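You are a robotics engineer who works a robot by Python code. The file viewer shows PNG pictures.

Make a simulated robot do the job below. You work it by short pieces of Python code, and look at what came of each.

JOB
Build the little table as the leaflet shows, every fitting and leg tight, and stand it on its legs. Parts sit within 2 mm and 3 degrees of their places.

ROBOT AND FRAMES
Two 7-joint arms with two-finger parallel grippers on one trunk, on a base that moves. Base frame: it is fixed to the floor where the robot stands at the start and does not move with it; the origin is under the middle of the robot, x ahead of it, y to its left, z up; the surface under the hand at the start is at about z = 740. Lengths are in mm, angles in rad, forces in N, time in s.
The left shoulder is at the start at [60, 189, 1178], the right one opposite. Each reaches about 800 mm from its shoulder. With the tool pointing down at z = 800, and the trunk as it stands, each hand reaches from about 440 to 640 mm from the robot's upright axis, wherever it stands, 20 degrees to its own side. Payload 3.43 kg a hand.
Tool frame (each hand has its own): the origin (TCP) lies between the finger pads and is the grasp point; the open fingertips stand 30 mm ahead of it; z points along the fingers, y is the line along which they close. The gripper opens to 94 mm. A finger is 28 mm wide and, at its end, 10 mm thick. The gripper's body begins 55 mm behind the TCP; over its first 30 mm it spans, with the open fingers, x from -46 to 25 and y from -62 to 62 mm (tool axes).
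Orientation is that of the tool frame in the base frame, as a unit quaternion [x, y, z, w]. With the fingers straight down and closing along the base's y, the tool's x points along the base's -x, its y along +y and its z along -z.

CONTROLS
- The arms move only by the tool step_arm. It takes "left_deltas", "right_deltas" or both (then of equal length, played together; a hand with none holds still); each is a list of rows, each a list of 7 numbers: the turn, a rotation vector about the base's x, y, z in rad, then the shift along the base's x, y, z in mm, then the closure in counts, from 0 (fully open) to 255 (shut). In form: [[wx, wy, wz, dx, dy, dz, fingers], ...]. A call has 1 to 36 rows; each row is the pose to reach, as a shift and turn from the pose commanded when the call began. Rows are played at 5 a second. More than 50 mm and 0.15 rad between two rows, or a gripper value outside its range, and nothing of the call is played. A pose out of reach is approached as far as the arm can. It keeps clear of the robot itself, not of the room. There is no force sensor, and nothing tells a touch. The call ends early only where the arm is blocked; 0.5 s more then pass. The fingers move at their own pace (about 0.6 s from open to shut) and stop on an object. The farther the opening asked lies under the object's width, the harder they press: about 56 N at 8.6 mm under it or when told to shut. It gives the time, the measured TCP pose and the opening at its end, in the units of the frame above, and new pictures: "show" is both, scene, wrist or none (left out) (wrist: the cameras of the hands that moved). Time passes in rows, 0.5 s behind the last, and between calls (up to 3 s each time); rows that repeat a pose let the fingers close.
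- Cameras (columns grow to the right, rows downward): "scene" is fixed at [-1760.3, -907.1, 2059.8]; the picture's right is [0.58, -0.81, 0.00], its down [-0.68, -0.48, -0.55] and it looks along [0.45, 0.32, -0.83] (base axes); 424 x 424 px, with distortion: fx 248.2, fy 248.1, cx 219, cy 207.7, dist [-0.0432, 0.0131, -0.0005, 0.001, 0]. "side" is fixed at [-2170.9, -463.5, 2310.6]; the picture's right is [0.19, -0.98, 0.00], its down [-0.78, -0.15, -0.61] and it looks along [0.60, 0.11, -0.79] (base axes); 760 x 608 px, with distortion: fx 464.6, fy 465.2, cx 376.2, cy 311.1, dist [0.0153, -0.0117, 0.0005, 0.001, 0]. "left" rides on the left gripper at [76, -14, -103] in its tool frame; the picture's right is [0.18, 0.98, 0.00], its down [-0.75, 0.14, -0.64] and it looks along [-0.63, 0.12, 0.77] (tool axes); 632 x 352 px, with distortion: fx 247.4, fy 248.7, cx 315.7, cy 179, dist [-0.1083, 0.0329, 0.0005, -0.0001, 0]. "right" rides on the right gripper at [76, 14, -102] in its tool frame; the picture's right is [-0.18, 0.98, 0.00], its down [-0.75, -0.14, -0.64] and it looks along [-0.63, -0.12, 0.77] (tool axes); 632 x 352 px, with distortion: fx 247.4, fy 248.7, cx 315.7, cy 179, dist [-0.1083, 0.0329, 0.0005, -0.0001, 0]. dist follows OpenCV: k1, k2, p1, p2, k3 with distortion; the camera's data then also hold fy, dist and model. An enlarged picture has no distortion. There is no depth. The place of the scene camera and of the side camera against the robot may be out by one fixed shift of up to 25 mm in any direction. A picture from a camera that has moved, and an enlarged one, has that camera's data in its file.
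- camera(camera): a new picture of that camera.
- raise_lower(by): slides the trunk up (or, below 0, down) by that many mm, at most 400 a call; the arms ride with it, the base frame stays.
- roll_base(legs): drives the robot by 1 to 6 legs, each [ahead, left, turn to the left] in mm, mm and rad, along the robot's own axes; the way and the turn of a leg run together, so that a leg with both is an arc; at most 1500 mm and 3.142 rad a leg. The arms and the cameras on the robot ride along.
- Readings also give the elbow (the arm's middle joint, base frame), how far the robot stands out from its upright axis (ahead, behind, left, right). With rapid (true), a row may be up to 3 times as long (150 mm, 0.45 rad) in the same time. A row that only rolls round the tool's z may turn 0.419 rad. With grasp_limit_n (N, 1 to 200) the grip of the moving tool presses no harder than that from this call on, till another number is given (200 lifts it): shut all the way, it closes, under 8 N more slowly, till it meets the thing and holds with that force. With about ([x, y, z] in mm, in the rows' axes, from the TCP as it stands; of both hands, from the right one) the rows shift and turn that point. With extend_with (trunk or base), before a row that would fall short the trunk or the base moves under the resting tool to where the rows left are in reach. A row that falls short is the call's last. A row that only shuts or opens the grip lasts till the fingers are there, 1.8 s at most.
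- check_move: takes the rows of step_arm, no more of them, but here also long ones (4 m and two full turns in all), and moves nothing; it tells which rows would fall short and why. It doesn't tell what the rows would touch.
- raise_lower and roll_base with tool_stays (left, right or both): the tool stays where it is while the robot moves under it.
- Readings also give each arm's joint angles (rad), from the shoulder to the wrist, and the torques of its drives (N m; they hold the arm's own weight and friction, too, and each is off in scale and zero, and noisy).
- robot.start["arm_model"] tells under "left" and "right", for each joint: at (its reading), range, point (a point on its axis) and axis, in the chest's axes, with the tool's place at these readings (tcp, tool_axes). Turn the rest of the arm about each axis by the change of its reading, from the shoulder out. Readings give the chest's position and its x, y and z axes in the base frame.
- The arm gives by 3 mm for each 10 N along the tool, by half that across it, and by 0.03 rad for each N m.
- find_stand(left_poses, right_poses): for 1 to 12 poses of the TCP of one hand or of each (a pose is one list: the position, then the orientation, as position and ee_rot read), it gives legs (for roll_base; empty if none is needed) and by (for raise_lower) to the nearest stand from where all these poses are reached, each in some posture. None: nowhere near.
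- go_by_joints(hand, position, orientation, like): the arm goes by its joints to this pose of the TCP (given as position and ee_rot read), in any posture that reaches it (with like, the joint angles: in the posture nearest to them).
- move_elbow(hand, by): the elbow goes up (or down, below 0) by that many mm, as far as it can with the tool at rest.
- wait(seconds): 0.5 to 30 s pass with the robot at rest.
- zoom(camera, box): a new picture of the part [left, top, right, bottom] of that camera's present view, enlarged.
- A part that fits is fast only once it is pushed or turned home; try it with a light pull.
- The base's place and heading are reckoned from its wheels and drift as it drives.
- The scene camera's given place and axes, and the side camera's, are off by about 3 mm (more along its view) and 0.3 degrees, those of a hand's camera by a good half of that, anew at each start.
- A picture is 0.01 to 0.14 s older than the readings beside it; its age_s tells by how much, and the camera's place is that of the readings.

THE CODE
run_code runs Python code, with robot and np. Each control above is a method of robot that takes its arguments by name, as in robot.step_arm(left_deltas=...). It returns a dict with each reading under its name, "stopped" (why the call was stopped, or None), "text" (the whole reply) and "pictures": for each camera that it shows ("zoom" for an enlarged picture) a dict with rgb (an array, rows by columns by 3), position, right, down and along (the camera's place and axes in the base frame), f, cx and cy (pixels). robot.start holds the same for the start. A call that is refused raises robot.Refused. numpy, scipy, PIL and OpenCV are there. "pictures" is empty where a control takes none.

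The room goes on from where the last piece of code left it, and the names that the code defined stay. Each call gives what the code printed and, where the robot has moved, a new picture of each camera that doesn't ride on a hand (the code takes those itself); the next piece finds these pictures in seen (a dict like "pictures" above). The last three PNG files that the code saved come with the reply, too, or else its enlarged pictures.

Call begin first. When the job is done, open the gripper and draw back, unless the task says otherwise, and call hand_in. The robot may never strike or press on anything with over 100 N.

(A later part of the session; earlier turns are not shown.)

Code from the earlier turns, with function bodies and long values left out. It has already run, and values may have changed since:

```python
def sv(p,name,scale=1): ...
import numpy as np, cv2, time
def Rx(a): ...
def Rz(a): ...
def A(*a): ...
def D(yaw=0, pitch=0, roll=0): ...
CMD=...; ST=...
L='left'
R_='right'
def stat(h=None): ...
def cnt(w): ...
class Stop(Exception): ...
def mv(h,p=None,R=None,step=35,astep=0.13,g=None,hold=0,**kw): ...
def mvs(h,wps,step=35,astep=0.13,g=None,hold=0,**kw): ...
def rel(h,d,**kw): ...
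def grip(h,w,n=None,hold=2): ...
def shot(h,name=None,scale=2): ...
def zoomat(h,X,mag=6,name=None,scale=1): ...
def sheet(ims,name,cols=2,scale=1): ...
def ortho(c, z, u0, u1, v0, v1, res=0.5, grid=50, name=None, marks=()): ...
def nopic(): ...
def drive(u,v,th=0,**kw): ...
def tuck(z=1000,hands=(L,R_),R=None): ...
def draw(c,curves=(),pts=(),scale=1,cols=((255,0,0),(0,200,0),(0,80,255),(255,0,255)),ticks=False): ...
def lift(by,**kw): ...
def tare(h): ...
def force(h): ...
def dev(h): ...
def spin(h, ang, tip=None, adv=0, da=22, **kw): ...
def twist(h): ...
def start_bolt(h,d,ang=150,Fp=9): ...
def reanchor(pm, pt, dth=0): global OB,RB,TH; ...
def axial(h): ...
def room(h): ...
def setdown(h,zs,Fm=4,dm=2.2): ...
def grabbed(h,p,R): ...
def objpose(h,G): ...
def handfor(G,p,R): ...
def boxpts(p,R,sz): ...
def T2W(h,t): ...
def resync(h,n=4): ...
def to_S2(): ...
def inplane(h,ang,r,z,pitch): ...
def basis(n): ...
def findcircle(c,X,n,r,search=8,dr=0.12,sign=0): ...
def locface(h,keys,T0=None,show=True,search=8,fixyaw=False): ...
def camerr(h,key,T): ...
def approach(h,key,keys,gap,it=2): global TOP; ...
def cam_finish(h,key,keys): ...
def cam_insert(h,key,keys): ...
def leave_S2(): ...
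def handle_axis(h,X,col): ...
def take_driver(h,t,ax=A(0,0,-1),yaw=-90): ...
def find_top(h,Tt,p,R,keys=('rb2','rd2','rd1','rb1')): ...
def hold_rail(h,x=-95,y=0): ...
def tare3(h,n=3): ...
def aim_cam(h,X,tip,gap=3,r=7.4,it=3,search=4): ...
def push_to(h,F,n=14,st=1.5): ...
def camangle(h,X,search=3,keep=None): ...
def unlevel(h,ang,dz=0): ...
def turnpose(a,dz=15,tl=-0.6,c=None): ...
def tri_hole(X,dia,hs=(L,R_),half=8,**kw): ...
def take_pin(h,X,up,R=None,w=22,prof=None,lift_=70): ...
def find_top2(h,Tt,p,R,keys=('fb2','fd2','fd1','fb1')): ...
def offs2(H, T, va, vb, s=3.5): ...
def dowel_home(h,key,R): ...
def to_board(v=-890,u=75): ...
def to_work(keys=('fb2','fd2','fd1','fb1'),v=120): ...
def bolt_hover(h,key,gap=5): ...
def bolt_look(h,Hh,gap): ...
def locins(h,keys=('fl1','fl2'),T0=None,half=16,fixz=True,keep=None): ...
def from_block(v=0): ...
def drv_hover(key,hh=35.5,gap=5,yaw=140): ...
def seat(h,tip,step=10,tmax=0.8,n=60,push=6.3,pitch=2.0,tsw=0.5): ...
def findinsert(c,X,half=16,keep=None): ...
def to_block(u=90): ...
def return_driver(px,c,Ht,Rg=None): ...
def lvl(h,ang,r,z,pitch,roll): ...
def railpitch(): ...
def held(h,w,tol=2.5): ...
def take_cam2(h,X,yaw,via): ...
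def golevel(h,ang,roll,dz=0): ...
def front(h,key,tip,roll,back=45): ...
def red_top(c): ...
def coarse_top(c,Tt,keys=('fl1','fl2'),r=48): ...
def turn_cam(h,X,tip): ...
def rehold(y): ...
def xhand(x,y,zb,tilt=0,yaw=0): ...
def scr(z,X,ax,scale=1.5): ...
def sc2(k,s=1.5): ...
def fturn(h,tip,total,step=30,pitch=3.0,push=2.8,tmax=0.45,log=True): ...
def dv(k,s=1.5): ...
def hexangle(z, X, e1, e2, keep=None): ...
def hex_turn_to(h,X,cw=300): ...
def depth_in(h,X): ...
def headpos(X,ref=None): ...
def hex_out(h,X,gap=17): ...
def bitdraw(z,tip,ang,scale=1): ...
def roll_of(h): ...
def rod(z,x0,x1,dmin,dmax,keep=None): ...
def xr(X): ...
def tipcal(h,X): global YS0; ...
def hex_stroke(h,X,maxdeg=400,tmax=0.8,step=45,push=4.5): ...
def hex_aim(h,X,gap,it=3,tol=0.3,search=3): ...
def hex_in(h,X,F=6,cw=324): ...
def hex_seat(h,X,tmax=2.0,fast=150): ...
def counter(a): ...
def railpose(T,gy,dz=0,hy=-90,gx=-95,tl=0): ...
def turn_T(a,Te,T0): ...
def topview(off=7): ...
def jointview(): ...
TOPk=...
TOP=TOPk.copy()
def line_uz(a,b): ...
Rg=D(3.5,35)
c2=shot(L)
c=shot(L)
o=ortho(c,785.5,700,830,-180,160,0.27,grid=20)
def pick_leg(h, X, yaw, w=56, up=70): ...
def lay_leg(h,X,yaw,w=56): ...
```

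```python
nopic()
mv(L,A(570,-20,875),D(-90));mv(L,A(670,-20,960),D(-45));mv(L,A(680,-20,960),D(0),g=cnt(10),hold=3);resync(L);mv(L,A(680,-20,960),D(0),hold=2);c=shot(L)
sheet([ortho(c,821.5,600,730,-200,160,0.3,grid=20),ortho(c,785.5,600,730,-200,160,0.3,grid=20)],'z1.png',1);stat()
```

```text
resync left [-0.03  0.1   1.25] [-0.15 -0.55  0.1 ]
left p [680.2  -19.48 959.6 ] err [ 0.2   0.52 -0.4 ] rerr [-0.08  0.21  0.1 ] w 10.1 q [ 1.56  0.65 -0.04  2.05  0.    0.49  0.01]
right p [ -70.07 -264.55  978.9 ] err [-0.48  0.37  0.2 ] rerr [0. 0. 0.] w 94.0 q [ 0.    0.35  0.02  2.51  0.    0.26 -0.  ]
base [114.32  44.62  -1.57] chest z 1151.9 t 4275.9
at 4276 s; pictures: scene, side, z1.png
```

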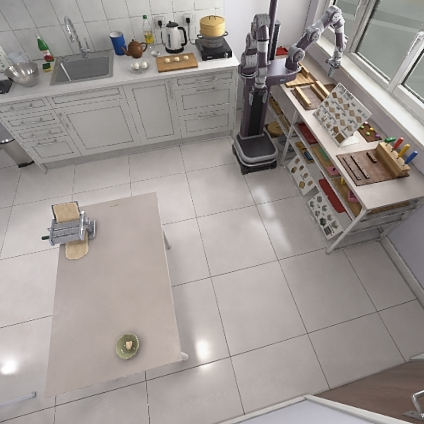

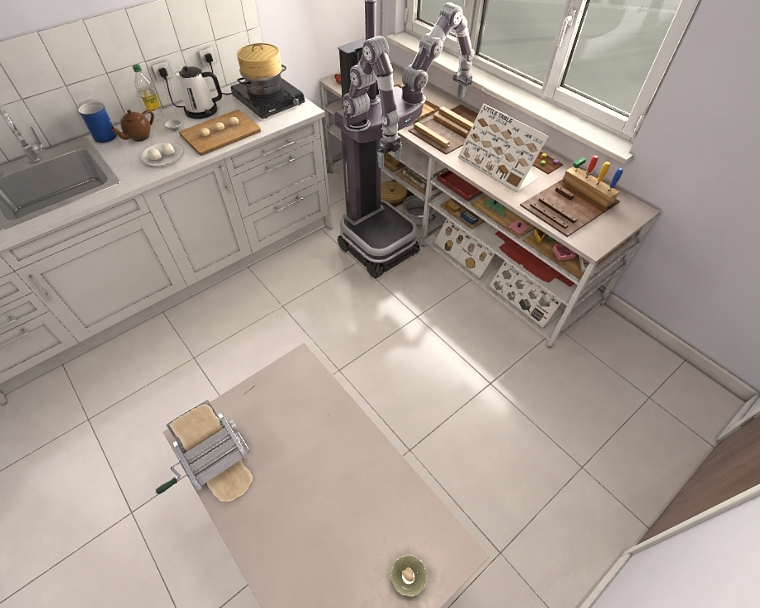

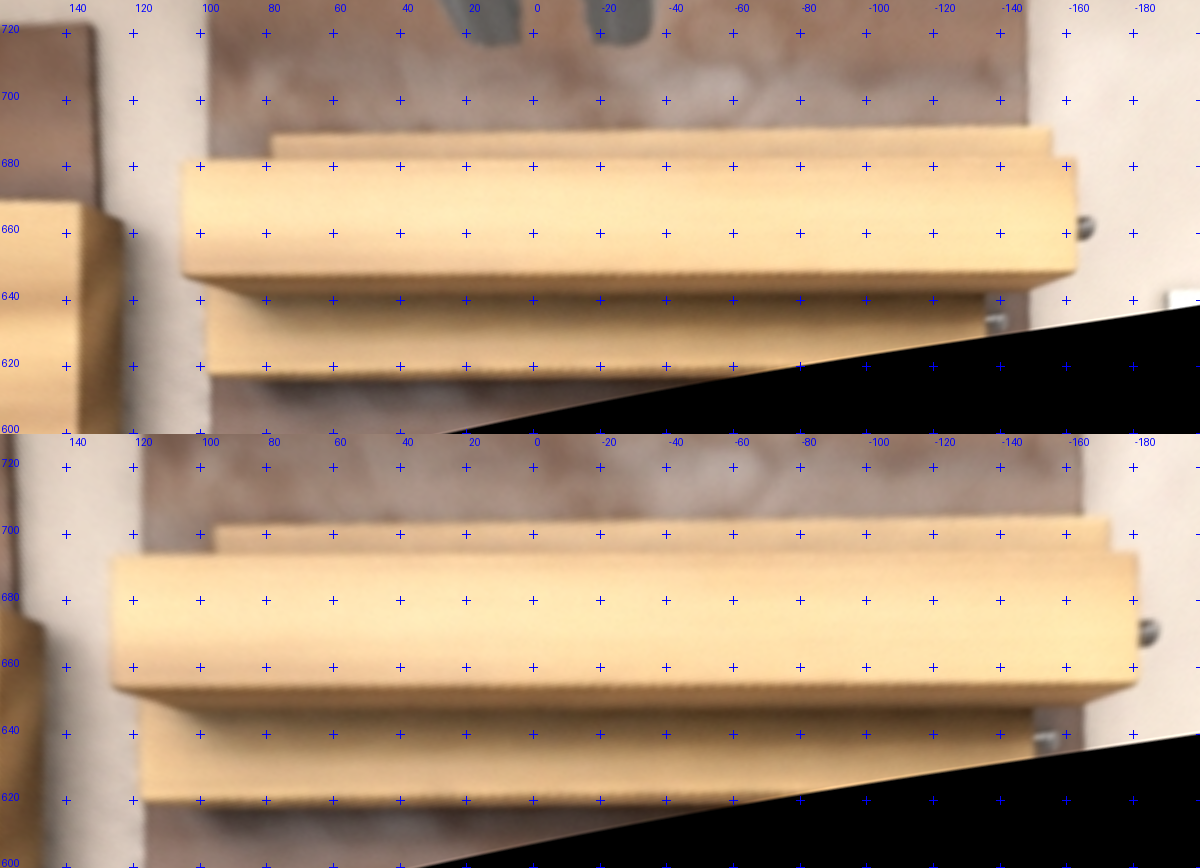

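```python
nopic()
mv(L,A(665,-29,900),D(-89.8),g=cnt(54))
pick_leg(L,A(665,-29,823),-89.8,w=54,up=45)
lay_leg(L,A(543,-15,786),-90,w=52)
mv(L,A(600,-16,870),D(-45),g=cnt(70));Rg=D(0.4,32);mv(L,A(650,-16,850),Rg,hold=1);mv(L,A(657,-16,826),step=8,hold=2);tare3(L)
for zz in (822,819,817,815.5,814,812.5):
    mv(L,A(657,-16,zz),step=3,hold=1);print(zz,force(L).round(1),dev(L))
    if dev(L)[2]>3.2: break
c=shot(L);z=zoomat(L,T2W(L,(0,0,30)),2);sheet([c,z],'z1.png',2,1.5)
```

```text
grip 35.2 [-0.94  0.91  2.2 ] [ 0.6 -0.9 -4. ]
down at 789.5 [ 0.17 -0.56 -4.13] 2.299999999999841
822 [-1.   0.5  0.1] [ 0.53  1.34 -0.9 ]
819 [-0.6  1.3  0.1] [ 0.46  1.27 -0.  ]
817 [-0.1  0.4  0.6] [-0.7   0.47  0.4 ]
815.5 [-0.6  0.5 -0.6] [-0.22  0.24 -0.1 ]
814 [-0.8  0.2 -0.9] [-0.97  0.76  1.6 ]
812.5 [ 1.4 -0.1 -6.1] [0.36 0.64 1.5 ]
at 4307 s; pictures: scene, side, z1.png
```

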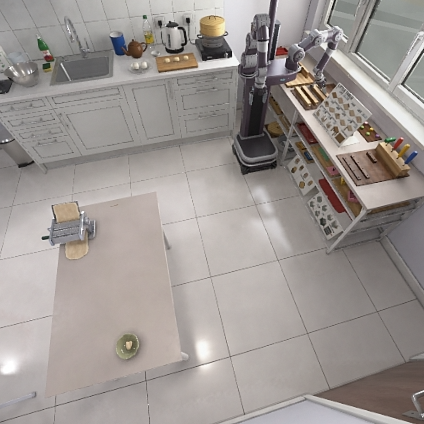

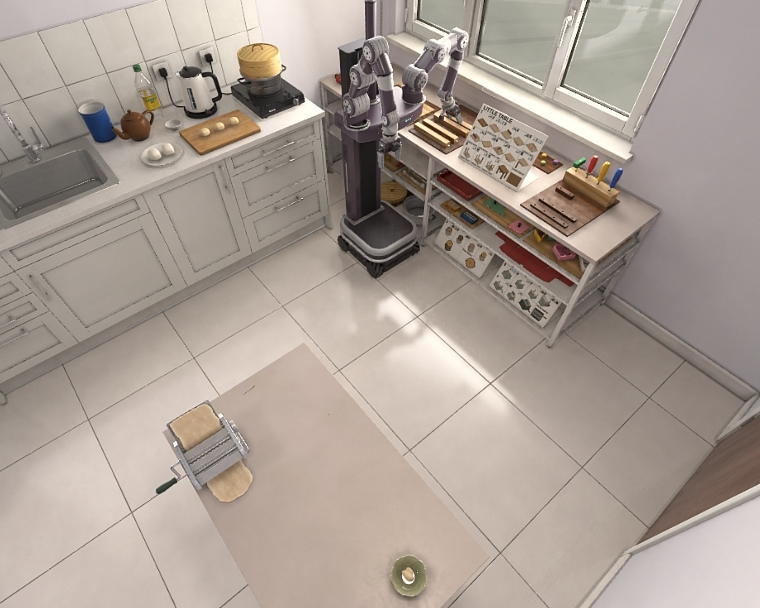

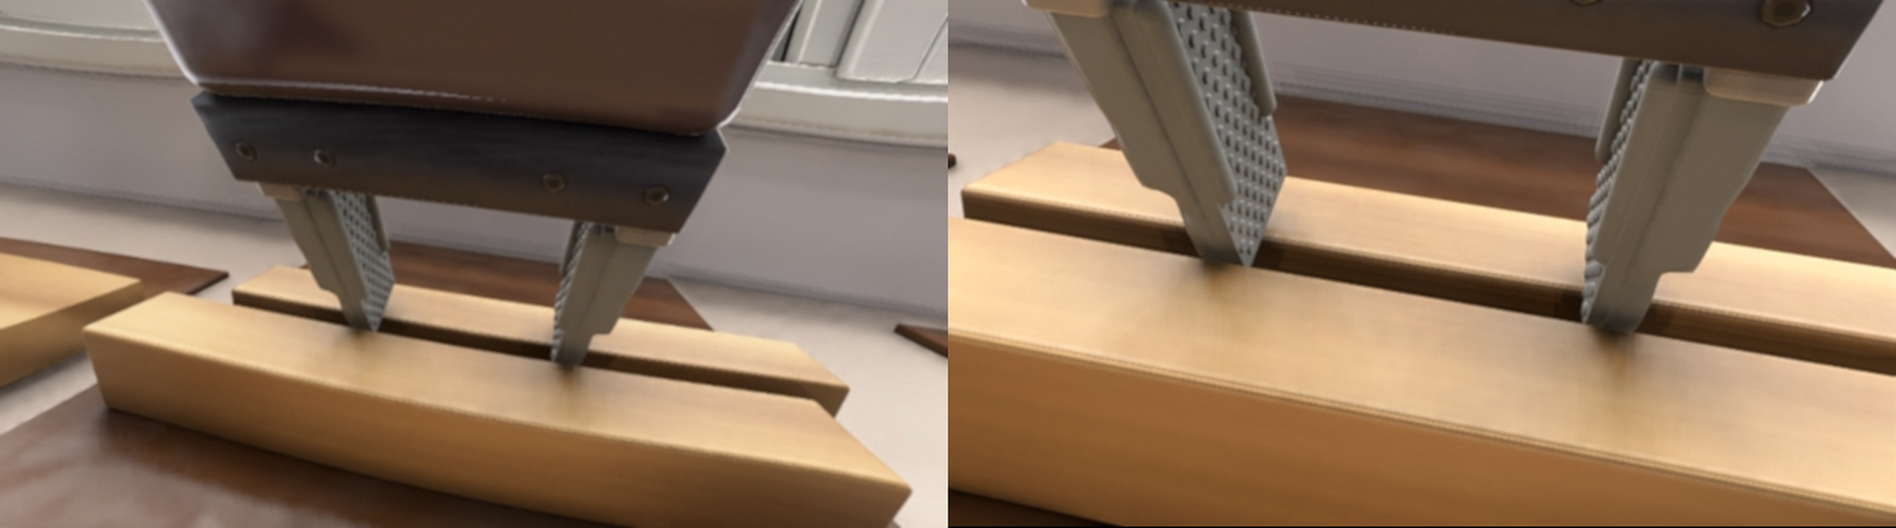

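```python
nopic()
mv(L,A(651,-16,812),D(0.4,30),step=3,hold=1);print(force(L).round(1),dev(L))
mv(L,A(644,-16,808),D(0.4,22),step=3,astep=.04,hold=1);print(force(L).round(1),dev(L))
mv(L,A(635,-16,805),D(0.2,15),step=3,astep=.04,hold=1);print(force(L).round(1),dev(L))
rel(L,(4,0,0));rel(L,(0,0,40),step=10);mv(L,A(590,-20,900),D(0),g=cnt(10));mv(L,A(610,-20,1000),D(0),hold=3);c=shot(L)
sv(dict(rgb=ortho(c,785.5,500,730,-200,160,0.3,grid=20)),'z1.png')
```

```text
[-0.4 -0.9 -3.8] [-1.05 -0.76 -0.1 ]
[-0.9  0.7  1.8] [0.34 0.46 1.9 ]
[ 1.1  1.8 -1.2] [-0.44  0.15  1.3 ]
at 4315 s; pictures: scene, side, z1.png
```

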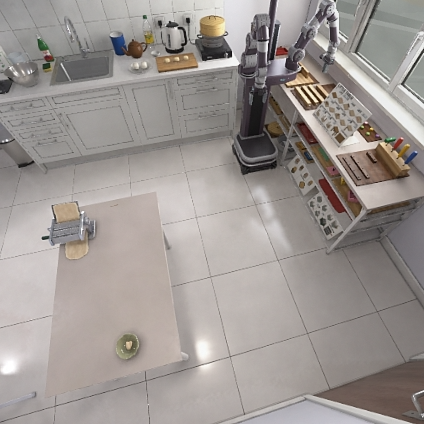

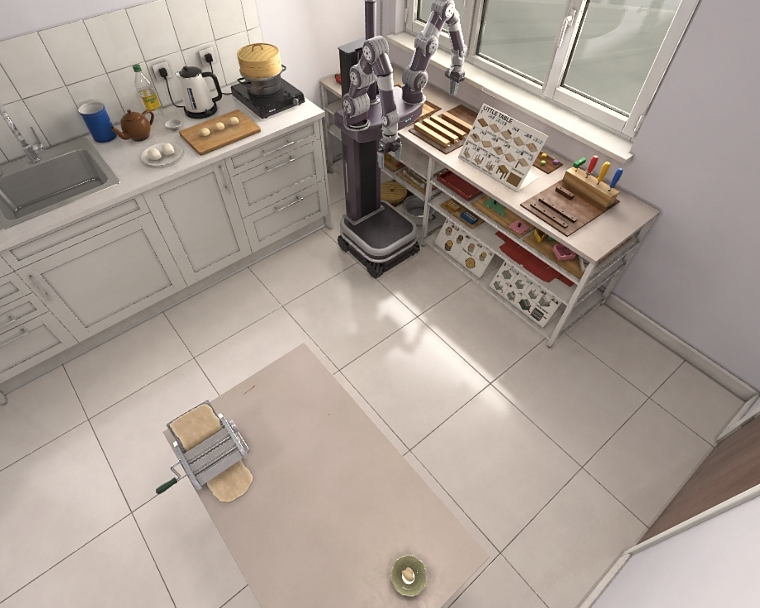

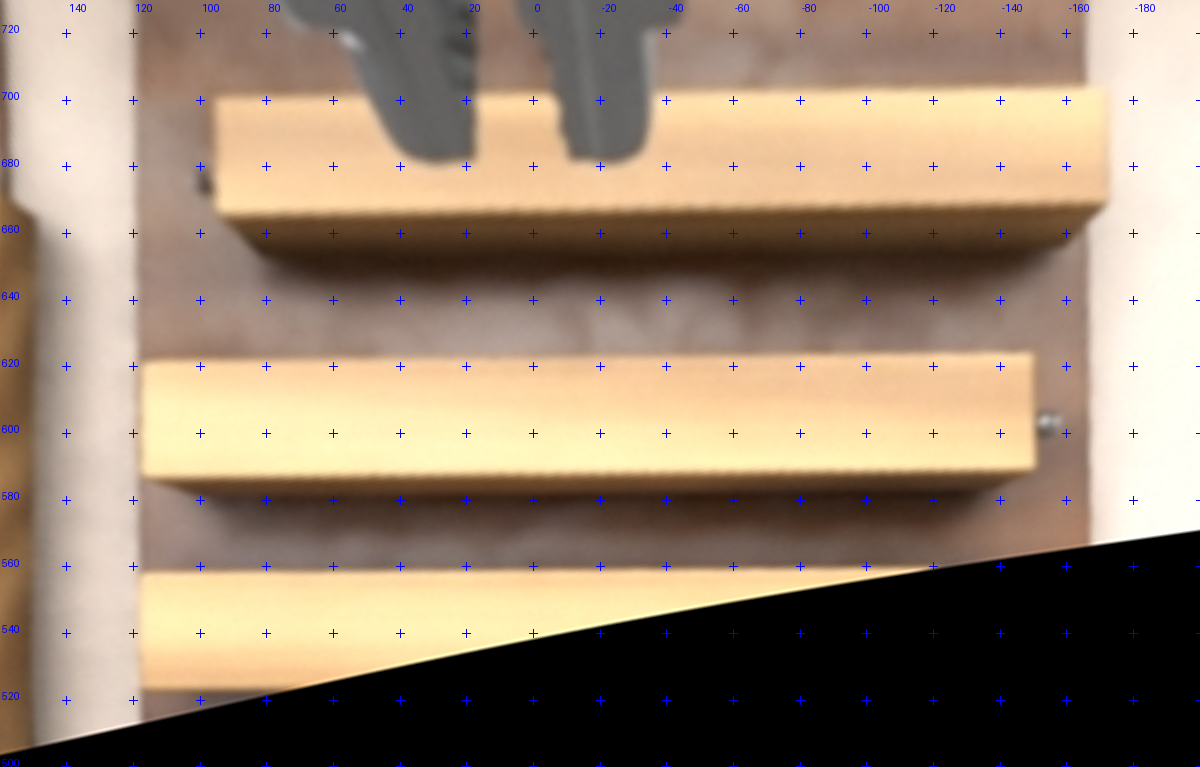

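```python
nopic()
mv(L,A(560,-120,1020),D(-45));tuck(1020);drive(0,20,-np.pi/2);drive(0,20,0);drive(85,115,0)
def anchor_top(h=L):
    global TOP
    mv(h,A(470,363,980),D(0),g=cnt(94),hold=2);resync(h);mv(h,A(470,363,980),D(0),hold=2);c=shot(h)
    T=coarse_top(c,TOPk);T=locins(h,('fl1','fl2','rl1','rl2'),T,half=12);reanchor(T,TOPk,T[3]-TOPk[3]);TOP=TOPk.copy()
anchor_top()
def look_legs(u,v=-20,z=930):
    mv(R_,A(u+20,v,z),D(0),g=cnt(10),hold=3);c=shot(R_)
    return c,ortho(c,785.5,u-45,u+45,-200,160,0.3,grid=20)
mv(R_,A(480,-20,940),D(0),g=cnt(10),hold=1);resync(R_)
c,o=look_legs(475);sv(dict(rgb=o),'z1.png');stat()
```

```text
resync left [-0.23  0.56 -0.28] [0.18 0.16 0.36]
coarse (np.float64(0.2744285304307238), array([557.19, 353.34, 770.9 ,  -1.53]))
locins ['fl1', 'fl2', 'rl2'] [558.45 353.58 770.9   -1.7 ] res 0.59
reanchor [-8.26 10.76] -1.37 base [ 76.89 121.21   0.02]
resync right [-0.46 -0.65 -0.25] [ 0.12 -0.07 -0.02]
left p [462.18 372.25 978.9 ] err [ 0.64  0.61 -1.1 ] rerr [-0.24  0.27 -0.16] w 94.0 q [ 0.17  0.41  0.13  2.11  0.01  0.5  -0.18]
right p [495.98 -20.68 929.  ] err [ 0.98 -0.68 -1.  ] rerr [ 0.15 -0.06 -0.02] w 10.6 q [-0.11  0.68 -0.04  2.12  0.    0.38  0.14]
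base [ 76.89 121.21   0.02] chest z 1143.9 t 4341.7
at 4342 s; pictures: scene, side, z1.png
```

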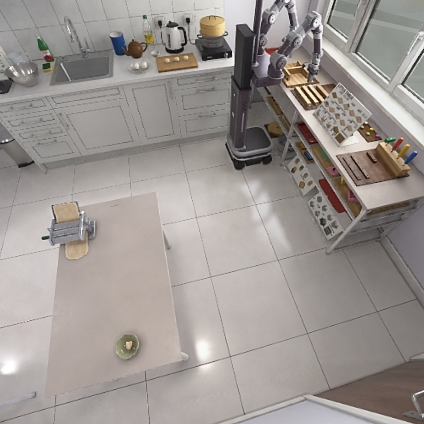

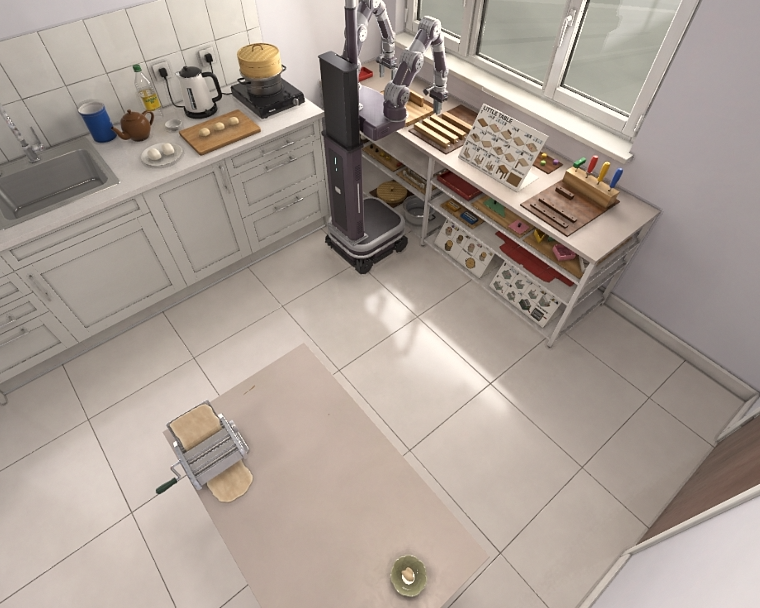

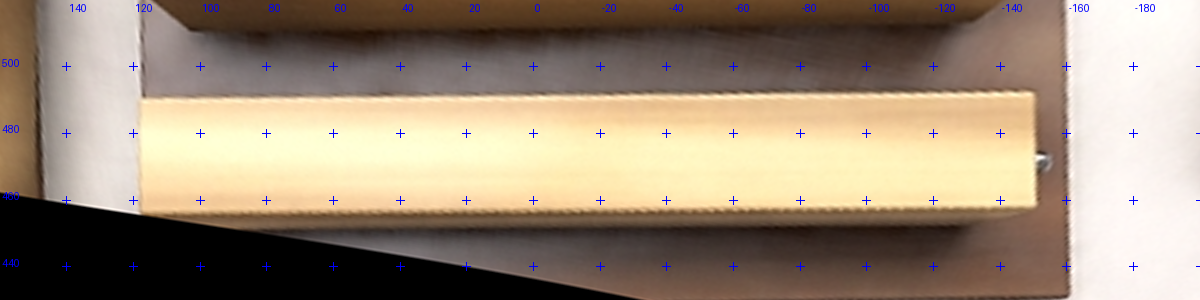

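```python
nopic()
drive(106,130,0);anchor_top()
def find_leg(u):
    mv(R_,A(u+15,-20,930),D(0),g=cnt(10),hold=3);c=shot(R_)
    o=ortho(c,785.5,u-45,u+45,-200,160,0.3,grid=0).astype(float);g=cv2.GaussianBlur(o[...,1],(0,0),1)
    uu=lambda r:u+45-r*0.3;vv=lambda k:160-k*0.3;es=[]
    for v in (85,65,-70,-90,-110):
        k=int((160-v)/.3);pr=np.gradient(g[:,k-15:k+15].mean(1));w=117
        sc=np.array([pr[r]-pr[r+w-2:r+w+3].min() for r in range(len(pr)-w-3)]);r=sc.argmax();r2=r+w-2+pr[r+w-2:r+w+3].argmin();es.append((v,(uu(r)+uu(r2))/2))
    es=np.array(es);k1,k0=np.polyfit(es[:,0],es[:,1],1);r=int((u+45-k0)/.3)
    b=cv2.GaussianBlur(o[...,0]-o[...,2]+0.5*o[...,1],(0,0),1);pr=np.gradient(np.r_[b[r-48:r-28].mean(0)]+b[r+28:r+48].mean(0));w=895
    sc=np.array([pr[i]-pr[i+w-6:i+w+7].min() for i in range(60,len(pr)-w-7)]);i=sc.argmax()+60;i2=i+w-6+pr[i+w-6:i+w+7].argmin();v=(vv(i)+vv(i2))/2
    X=A(k0+k1*v,v,785.5);yaw=-np.degrees(np.arctan(k1));print('leg',X,round(yaw,2),'len',round((i2-i)*.3,1),'res',np.abs(es[:,1]-k0-k1*es[:,0]).max().round(2))
    return X,yaw,draw(c,[boxpts(X-A(0,0,18),Rz(yaw),(36,270,36))],scale=1.5)
mv(R_,A(480,-20,940),D(0),g=cnt(10),hold=1);resync(R_)
X,yaw,im=find_leg(474)
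if np.linalg.norm(X-A(474.1,-16.2,785.5))>5: sv(dict(rgb=im),'z1.png');raise Stop('leg?')
mv(R_,X+A(0,0,90),D(90+yaw),g=cnt(52));pick_leg(R_,X+A(0,0,1),90+yaw,w=52,up=70)
GL1=grabbed(R_,X-A(0,0,18),Rz(yaw)@Rx(-90))   # leg frame: z from the bolt end to the foot
ANG=8
lift(1255-ST['chest position'][2]);held(R_,35.5)
mv(R_,*lvl(R_,ANG,370,990,0,0),step=20,astep=.08);mvs(R_,[lvl(R_,ANG,410,975,45,0),lvl(R_,ANG,420,965,90,0)],step=20,astep=.07,hold=2);held(R_,35.5)
LP,LR=objpose(R_,GL1);print(LP,LR);stat()
sheet([im,draw(shot(R_),[boxpts(LP,LR,(36,36,270))],scale=1.5)],'z1.png',2)
```

```text
resync left [ 0.44 -0.26  0.25] [ 0.26 -0.02 -0.02]
coarse (np.float64(0.23525638094960657), array([550.19, 364.34, 770.9 ,  -0.33]))
locins ['fl1', 'fl2', 'rl2'] [550.42 365.13 770.9   -0.24] res 0.7
reanchor [-0.23 -0.8 ] 0.08 base [101.9  124.82  -0.  ]
resync right [-0.24  0.51  1.6 ] [ 0.04 -0.11 -0.1 ]
leg [474.04 -16.85 785.5 ] 0.4 len 266.7 res 0.1
grip 39.5 [-0.15 -0.62 -0.7 ] [-2.3 -0.1  3.7]
Traceback (most recent call last):
  File "code325", line 18, in <module>
    mv(R_,X+A(0,0,90),D(90+yaw),g=cnt(52));pick_leg(R_,X+A(0,0,1),90+yaw,w=52,up=70)
                                           ~~~~~~~~^^^^^^^^^^^^^^^^^^^^^^^^^^^^^^^^^
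  File "code320", line 10, in pick_leg
    mv(h,p+A(0,0,8),step=3,hold=2);held(h,35.5,2.5);mv(h,p+A(0,0,up),step=12,hold=1);held(h,35.5,2.5)
                                   ~~~~^^^^^^^^^^^^
  File "code197", line 4, in held
    if abs(W(h)-w)>tol: raise Stop('lost? w=%.1f'%W(h))
                        ^^^^^^^^^^^^^^^^^^^^^^^^^^^^^^^
Stop: lost? w=39.5
at 4364 s; pictures: scene, side
```

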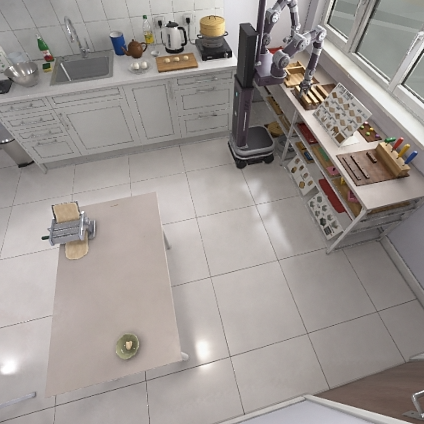

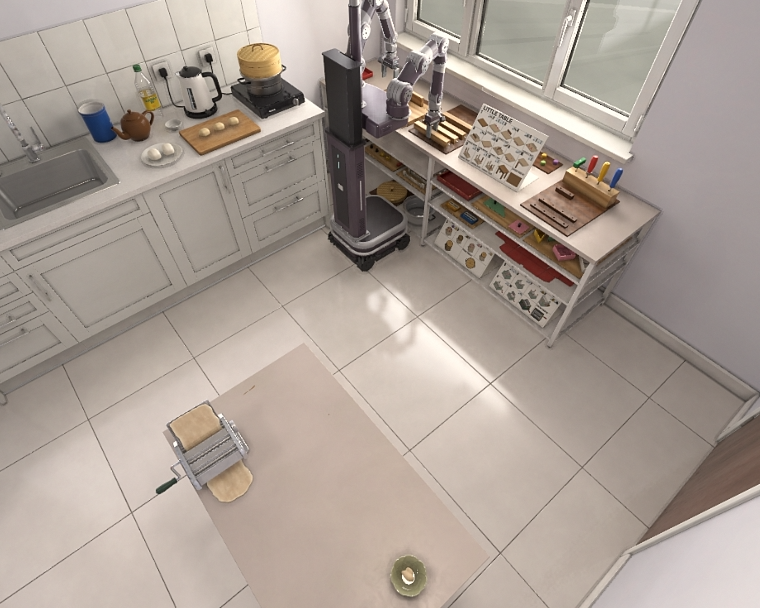

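```python
nopic()
mv(R_,X+A(0,0,3.5),step=3,hold=2);grip(R_,52,hold=3);rel(R_,(0,0,30),step=10)
pick_leg(R_,X+A(0,0,4.5),90+yaw,w=52,up=70)
GL1=(CMD[R_][1].T@(X+A(0,0,70-18)-CMD[R_][0]),CMD[R_][1].T@Rz(yaw)@Rx(-90));print(GL1)
ANG=8
lift(1255-ST['chest position'][2]);held(R_,35.5)
mv(R_,*lvl(R_,ANG,370,990,0,0),step=20,astep=.08);mvs(R_,[lvl(R_,ANG,410,975,45,0),lvl(R_,ANG,420,965,90,0)],step=20,astep=.07,hold=2);held(R_,35.5)
LP,LR=objpose(R_,GL1);print(LP,LR);stat()
sheet([im,draw(shot(R_),[boxpts(LP,LR,(36,36,270))],scale=1.5)],'z1.png',2)
```

```text
grip 35.3 [-0.99 -0.6  -0.9 ] [-0.4  0.   2.5]
(array([-0.,  0., 25.]), array([[ 0., -0., -1.],
       [-1.,  0., -0.],
       [-0.,  1., -0.]]))
[606.12   0.29 965.  ] [[ 0.14  0.99 -0.  ]
 [-0.99  0.14 -0.  ]
 [-0.    0.    1.  ]]
left p [ 468.68  363.61 1092.5 ] err [-1.09  1.29 -0.7 ] rerr [-0.06 -0.15 -0.13] w 94.0 q [ 0.15  0.42 -0.03  2.3   0.01  0.45 -0.17]
right p [581.93  -3.76 965.3 ] err [ 0.56 -0.57  0.3 ] rerr [-0.29  0.22  0.2 ] w 35.3 q [-0.14  0.78  1.44  1.07  0.   -1.71 -0.01]
base [101.9  124.82  -0.  ] chest z 1249.0 t 4387.9
at 4388 s; pictures: scene, side, z1.png
```

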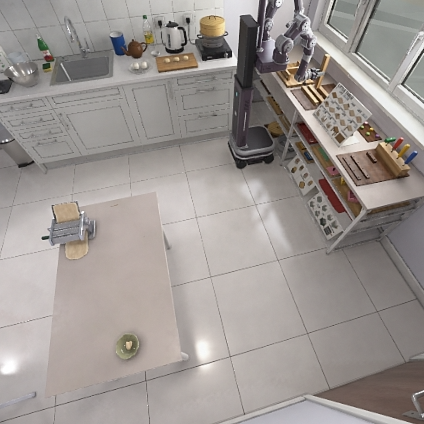

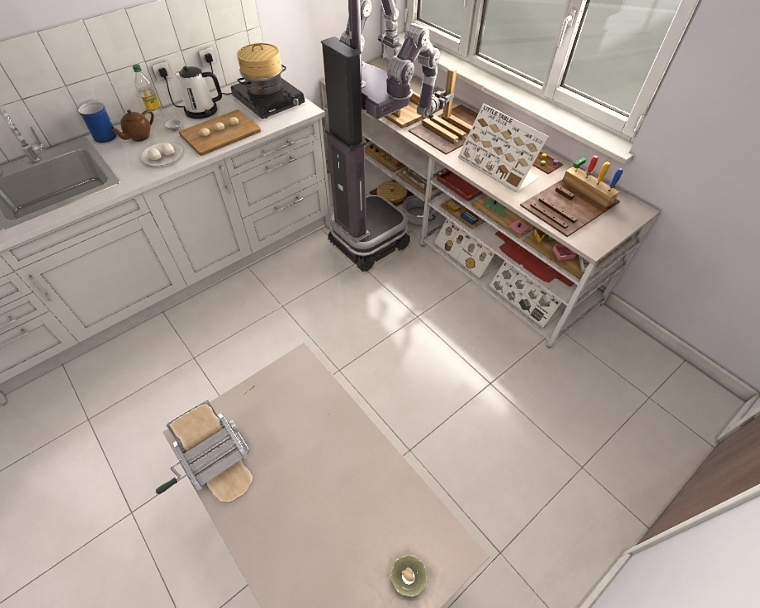

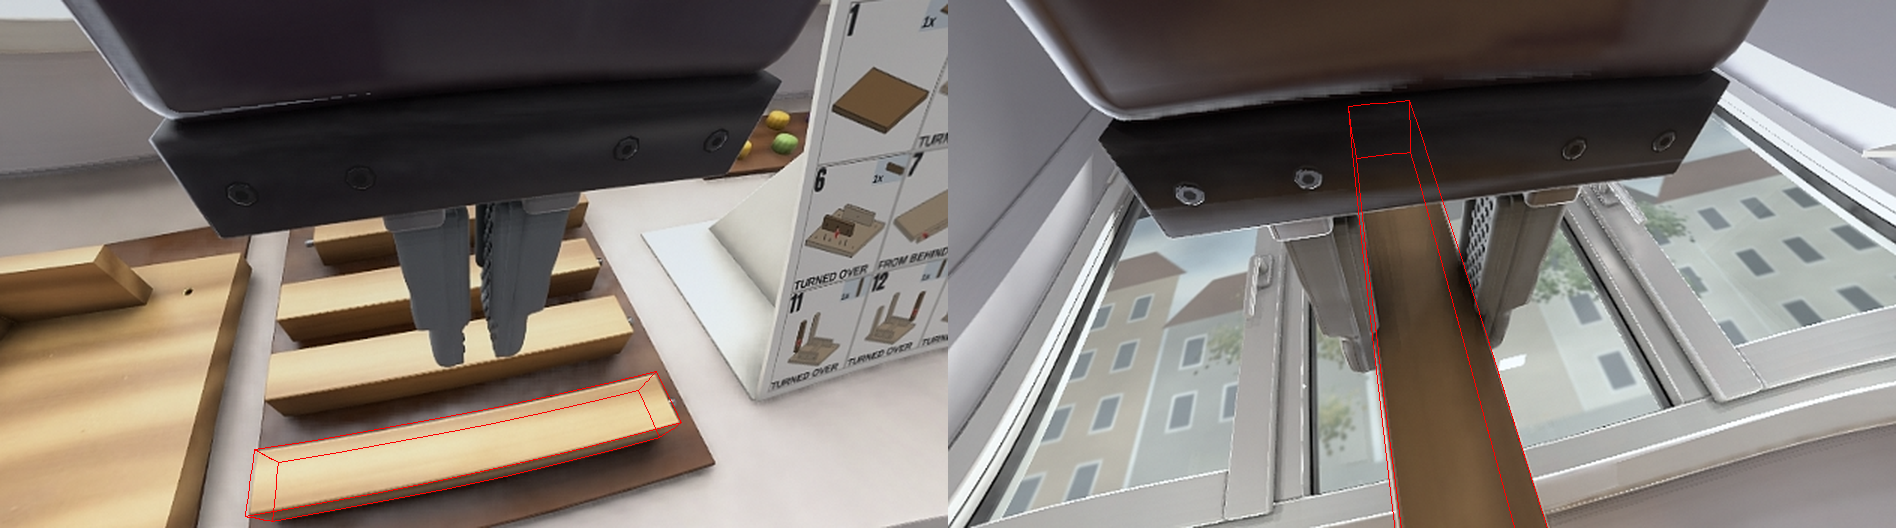

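```python
nopic()
import inspect
stat()
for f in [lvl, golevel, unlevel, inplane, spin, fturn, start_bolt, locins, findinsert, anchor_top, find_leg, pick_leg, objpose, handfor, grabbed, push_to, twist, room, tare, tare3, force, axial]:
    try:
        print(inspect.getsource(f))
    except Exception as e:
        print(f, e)
```

```text
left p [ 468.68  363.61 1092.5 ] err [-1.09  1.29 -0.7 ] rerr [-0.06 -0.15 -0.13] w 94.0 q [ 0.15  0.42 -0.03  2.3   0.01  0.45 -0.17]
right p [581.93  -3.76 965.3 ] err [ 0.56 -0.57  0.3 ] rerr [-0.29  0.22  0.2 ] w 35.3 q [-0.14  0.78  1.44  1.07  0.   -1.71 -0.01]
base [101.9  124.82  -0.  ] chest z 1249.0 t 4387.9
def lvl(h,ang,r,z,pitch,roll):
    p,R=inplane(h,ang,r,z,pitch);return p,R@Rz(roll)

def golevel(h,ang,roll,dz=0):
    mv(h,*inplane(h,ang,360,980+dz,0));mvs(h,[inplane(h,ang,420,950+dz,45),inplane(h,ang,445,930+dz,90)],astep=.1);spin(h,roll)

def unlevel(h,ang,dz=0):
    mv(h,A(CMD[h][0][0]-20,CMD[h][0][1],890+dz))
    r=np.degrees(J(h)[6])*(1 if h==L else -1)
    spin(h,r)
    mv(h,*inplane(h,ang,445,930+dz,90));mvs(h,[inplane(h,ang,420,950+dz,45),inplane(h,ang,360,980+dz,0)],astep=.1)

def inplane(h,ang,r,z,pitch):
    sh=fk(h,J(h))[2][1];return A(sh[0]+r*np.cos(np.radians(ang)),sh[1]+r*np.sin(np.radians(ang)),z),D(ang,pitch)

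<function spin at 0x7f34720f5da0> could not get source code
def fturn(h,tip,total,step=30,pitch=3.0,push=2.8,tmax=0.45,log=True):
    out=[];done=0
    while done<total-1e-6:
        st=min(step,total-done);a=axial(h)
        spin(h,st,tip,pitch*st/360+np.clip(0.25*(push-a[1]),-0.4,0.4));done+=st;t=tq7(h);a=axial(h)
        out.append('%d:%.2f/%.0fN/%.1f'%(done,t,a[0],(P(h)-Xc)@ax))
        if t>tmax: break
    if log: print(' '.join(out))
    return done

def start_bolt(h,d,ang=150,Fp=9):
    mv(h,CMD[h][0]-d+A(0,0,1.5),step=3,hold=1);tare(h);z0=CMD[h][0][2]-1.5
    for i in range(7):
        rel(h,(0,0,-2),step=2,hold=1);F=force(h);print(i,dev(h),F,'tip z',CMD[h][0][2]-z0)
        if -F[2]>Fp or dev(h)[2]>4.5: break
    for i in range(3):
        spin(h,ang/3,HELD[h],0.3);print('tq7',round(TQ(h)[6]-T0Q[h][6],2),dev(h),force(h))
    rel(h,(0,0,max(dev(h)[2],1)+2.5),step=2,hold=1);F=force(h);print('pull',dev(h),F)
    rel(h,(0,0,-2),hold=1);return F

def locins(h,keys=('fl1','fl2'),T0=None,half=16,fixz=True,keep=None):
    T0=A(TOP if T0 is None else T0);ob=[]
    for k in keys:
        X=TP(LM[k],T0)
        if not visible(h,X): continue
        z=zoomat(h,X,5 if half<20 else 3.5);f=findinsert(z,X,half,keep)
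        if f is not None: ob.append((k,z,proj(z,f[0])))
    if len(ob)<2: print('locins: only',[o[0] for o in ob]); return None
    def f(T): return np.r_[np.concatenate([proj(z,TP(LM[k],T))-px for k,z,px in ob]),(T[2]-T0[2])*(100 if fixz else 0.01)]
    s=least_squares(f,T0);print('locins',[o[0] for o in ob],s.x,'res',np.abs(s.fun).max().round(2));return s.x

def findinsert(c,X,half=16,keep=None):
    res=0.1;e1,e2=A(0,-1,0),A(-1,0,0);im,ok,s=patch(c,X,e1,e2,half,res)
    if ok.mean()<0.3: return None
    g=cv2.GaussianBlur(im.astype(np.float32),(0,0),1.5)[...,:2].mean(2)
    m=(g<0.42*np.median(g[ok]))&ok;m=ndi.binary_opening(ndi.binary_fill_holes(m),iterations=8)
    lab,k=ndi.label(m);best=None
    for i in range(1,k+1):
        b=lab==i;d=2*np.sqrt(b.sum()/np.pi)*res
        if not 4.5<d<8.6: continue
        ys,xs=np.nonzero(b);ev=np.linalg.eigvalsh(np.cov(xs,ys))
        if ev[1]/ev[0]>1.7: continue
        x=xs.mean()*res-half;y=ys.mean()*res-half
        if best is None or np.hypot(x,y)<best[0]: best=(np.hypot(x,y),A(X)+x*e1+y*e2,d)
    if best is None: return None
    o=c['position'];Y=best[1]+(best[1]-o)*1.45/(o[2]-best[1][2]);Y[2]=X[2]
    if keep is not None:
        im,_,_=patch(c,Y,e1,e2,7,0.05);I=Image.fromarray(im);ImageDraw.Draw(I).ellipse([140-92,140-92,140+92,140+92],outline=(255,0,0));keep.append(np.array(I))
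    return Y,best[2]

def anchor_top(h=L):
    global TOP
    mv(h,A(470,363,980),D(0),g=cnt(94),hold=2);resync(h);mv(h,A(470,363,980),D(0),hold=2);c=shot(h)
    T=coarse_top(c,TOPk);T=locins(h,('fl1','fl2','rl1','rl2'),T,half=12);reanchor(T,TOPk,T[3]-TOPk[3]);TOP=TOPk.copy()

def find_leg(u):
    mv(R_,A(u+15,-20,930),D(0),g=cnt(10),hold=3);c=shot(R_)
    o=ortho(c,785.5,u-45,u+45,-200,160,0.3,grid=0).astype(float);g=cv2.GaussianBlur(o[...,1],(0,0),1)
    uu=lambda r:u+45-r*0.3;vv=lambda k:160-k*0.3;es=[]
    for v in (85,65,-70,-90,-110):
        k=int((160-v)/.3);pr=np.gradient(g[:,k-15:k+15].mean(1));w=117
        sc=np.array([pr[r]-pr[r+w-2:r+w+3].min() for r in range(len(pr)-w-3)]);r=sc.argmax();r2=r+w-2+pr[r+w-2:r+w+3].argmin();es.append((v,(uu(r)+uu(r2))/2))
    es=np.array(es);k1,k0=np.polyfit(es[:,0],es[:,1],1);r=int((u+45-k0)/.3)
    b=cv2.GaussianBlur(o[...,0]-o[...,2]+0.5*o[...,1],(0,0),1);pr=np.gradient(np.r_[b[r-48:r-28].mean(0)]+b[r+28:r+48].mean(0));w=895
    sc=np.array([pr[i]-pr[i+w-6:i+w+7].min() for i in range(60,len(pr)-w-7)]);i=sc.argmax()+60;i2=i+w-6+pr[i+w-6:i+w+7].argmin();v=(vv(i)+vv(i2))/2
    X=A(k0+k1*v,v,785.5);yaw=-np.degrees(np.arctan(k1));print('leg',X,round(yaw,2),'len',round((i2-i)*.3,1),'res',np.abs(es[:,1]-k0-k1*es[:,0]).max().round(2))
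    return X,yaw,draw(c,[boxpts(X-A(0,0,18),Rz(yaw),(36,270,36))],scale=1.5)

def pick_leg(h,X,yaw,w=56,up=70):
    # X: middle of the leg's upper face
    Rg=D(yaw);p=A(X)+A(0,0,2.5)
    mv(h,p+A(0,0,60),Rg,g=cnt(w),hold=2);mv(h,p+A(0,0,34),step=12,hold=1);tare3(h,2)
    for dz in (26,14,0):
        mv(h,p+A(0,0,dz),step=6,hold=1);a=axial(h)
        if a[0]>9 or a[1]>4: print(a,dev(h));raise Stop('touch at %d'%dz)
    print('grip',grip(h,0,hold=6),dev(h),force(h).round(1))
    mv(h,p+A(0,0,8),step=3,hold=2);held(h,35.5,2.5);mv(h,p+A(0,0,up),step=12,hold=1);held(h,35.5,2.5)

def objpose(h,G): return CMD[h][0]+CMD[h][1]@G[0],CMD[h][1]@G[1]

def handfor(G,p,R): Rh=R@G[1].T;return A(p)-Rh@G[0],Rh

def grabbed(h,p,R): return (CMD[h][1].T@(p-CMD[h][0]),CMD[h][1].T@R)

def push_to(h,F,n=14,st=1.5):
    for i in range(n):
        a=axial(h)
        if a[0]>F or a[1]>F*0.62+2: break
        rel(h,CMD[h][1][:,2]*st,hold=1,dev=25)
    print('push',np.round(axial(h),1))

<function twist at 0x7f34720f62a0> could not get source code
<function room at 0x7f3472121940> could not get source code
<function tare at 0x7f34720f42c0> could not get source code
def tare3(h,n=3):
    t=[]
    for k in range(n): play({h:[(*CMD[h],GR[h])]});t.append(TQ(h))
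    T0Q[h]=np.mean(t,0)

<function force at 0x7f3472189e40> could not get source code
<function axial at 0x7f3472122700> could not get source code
at 4388 s; pictures: none, as the robot has not moved
```

```python
nopic()
import os
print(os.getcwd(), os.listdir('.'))
s=open('lib.py').read();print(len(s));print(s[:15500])
```

```text
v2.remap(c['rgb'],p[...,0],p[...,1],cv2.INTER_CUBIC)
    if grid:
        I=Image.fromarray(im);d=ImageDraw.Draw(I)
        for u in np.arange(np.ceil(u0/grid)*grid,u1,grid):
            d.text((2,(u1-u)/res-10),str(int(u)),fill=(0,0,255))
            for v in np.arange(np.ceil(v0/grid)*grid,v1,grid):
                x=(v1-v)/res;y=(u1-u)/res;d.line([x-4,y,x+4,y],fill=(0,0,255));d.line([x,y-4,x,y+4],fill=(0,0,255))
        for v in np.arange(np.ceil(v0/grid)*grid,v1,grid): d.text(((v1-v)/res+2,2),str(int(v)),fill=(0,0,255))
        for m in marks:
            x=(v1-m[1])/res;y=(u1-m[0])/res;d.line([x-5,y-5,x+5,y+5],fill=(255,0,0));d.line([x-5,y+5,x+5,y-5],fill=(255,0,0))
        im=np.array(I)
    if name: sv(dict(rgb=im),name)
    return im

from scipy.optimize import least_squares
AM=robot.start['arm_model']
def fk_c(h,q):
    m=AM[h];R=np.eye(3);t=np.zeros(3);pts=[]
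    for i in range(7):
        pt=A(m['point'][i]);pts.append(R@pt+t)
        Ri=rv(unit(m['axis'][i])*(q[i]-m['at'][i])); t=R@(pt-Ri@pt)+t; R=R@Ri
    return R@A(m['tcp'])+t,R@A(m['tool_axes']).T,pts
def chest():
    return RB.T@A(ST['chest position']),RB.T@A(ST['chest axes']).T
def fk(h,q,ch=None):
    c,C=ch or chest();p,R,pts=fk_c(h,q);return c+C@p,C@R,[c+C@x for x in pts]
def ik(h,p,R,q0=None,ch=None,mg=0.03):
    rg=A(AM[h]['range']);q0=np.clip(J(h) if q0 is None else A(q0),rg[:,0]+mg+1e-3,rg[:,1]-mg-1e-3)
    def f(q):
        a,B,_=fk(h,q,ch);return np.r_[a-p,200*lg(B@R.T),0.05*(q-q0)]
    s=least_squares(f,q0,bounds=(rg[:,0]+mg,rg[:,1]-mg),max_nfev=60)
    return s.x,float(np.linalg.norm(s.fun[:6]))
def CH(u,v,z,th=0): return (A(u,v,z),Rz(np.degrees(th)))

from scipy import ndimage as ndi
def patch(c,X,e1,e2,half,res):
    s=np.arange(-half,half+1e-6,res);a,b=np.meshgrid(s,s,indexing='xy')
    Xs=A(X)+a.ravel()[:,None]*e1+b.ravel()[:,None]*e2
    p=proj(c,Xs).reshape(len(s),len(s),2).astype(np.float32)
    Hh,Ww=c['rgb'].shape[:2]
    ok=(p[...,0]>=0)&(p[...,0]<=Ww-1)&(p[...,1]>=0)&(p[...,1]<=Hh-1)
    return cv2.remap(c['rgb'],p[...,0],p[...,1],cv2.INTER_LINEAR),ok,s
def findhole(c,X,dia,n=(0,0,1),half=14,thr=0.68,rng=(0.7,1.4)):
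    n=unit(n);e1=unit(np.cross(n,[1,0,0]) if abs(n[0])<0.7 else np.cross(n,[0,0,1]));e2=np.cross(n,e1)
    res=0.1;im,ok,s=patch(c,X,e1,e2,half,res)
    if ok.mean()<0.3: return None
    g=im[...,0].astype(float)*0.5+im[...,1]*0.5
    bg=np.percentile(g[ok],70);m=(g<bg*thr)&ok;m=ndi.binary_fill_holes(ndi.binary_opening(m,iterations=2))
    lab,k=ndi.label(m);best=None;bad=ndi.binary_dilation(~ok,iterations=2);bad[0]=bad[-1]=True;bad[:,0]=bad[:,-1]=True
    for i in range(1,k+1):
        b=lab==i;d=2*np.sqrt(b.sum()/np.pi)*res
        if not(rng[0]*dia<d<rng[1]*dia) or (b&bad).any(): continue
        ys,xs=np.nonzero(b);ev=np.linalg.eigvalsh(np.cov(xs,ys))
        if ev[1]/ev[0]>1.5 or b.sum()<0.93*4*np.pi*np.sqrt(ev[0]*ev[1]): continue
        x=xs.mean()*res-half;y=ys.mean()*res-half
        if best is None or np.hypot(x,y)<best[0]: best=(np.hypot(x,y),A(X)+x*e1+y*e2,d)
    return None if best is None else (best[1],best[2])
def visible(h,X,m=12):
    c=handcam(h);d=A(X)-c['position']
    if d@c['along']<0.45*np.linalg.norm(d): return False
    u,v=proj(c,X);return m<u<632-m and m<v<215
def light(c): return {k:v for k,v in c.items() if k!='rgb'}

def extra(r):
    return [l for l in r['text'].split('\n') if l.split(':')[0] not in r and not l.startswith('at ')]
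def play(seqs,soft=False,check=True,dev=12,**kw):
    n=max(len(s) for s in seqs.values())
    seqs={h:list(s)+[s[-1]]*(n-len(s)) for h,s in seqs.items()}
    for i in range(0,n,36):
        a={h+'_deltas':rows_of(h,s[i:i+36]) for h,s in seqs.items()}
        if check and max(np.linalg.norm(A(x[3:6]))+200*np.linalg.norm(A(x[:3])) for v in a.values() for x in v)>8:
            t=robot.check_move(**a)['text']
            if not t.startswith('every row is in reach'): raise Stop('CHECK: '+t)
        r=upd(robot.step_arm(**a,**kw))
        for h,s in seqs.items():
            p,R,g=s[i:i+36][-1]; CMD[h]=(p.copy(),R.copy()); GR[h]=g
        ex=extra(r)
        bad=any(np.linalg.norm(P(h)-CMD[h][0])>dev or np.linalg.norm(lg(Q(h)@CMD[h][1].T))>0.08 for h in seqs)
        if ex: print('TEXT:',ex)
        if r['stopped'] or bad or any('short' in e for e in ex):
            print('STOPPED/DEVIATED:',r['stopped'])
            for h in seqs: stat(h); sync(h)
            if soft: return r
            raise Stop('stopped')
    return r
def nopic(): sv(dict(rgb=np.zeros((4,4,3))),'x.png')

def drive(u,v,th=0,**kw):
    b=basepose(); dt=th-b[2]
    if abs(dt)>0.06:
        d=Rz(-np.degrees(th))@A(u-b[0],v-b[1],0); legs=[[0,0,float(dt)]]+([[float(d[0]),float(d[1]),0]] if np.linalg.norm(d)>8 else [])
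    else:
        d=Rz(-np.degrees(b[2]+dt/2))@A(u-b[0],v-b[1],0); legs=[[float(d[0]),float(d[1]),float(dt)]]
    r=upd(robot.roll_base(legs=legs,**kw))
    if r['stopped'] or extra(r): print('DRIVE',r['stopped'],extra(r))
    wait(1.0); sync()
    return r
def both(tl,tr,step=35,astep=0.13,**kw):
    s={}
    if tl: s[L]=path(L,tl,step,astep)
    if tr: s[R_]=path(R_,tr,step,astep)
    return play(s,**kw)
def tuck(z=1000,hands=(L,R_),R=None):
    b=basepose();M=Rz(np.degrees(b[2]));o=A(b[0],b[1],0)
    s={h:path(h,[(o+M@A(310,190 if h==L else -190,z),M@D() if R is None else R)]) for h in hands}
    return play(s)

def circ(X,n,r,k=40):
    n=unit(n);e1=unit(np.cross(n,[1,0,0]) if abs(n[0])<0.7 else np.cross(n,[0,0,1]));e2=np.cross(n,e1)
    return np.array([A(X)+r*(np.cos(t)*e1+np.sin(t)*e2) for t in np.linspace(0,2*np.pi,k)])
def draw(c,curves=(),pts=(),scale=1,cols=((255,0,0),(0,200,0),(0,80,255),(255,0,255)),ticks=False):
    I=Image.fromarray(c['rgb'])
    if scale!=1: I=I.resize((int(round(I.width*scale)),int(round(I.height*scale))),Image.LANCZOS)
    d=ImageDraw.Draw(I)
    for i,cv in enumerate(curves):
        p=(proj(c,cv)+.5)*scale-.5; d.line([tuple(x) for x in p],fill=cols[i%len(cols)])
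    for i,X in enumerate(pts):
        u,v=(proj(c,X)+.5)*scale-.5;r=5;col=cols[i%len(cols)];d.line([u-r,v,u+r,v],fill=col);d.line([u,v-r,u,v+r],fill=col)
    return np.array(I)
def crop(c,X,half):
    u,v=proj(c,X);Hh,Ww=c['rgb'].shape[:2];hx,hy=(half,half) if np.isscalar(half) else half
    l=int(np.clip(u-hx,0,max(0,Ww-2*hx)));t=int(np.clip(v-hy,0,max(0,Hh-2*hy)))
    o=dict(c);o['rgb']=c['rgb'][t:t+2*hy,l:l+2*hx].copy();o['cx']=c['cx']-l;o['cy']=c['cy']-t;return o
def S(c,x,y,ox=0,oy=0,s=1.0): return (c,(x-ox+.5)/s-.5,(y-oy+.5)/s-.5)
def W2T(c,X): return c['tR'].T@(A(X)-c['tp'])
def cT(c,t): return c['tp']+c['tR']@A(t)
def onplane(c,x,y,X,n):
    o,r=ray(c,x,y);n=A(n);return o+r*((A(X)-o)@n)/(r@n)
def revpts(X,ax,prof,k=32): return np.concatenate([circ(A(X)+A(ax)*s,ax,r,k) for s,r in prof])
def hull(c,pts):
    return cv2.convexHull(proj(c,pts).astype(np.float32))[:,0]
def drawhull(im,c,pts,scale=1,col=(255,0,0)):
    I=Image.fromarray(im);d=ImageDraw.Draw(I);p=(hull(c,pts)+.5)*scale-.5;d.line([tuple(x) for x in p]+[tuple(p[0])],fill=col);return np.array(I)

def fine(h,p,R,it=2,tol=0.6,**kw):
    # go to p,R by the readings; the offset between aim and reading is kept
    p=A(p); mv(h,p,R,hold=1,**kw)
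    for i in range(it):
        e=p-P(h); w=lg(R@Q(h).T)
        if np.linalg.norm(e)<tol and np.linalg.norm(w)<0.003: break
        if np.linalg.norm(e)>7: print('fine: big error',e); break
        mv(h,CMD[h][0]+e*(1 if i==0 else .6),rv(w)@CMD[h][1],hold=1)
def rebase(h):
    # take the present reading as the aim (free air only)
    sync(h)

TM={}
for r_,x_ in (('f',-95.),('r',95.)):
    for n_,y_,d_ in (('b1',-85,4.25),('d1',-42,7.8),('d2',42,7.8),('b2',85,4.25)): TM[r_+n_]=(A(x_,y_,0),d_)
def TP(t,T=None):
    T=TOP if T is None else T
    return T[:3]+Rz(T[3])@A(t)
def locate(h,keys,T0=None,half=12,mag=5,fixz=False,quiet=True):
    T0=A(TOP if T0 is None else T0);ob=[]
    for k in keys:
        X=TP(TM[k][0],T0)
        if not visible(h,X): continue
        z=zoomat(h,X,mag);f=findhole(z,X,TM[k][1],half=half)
at 4388 s; pictures: none, as the robot has not moved
```

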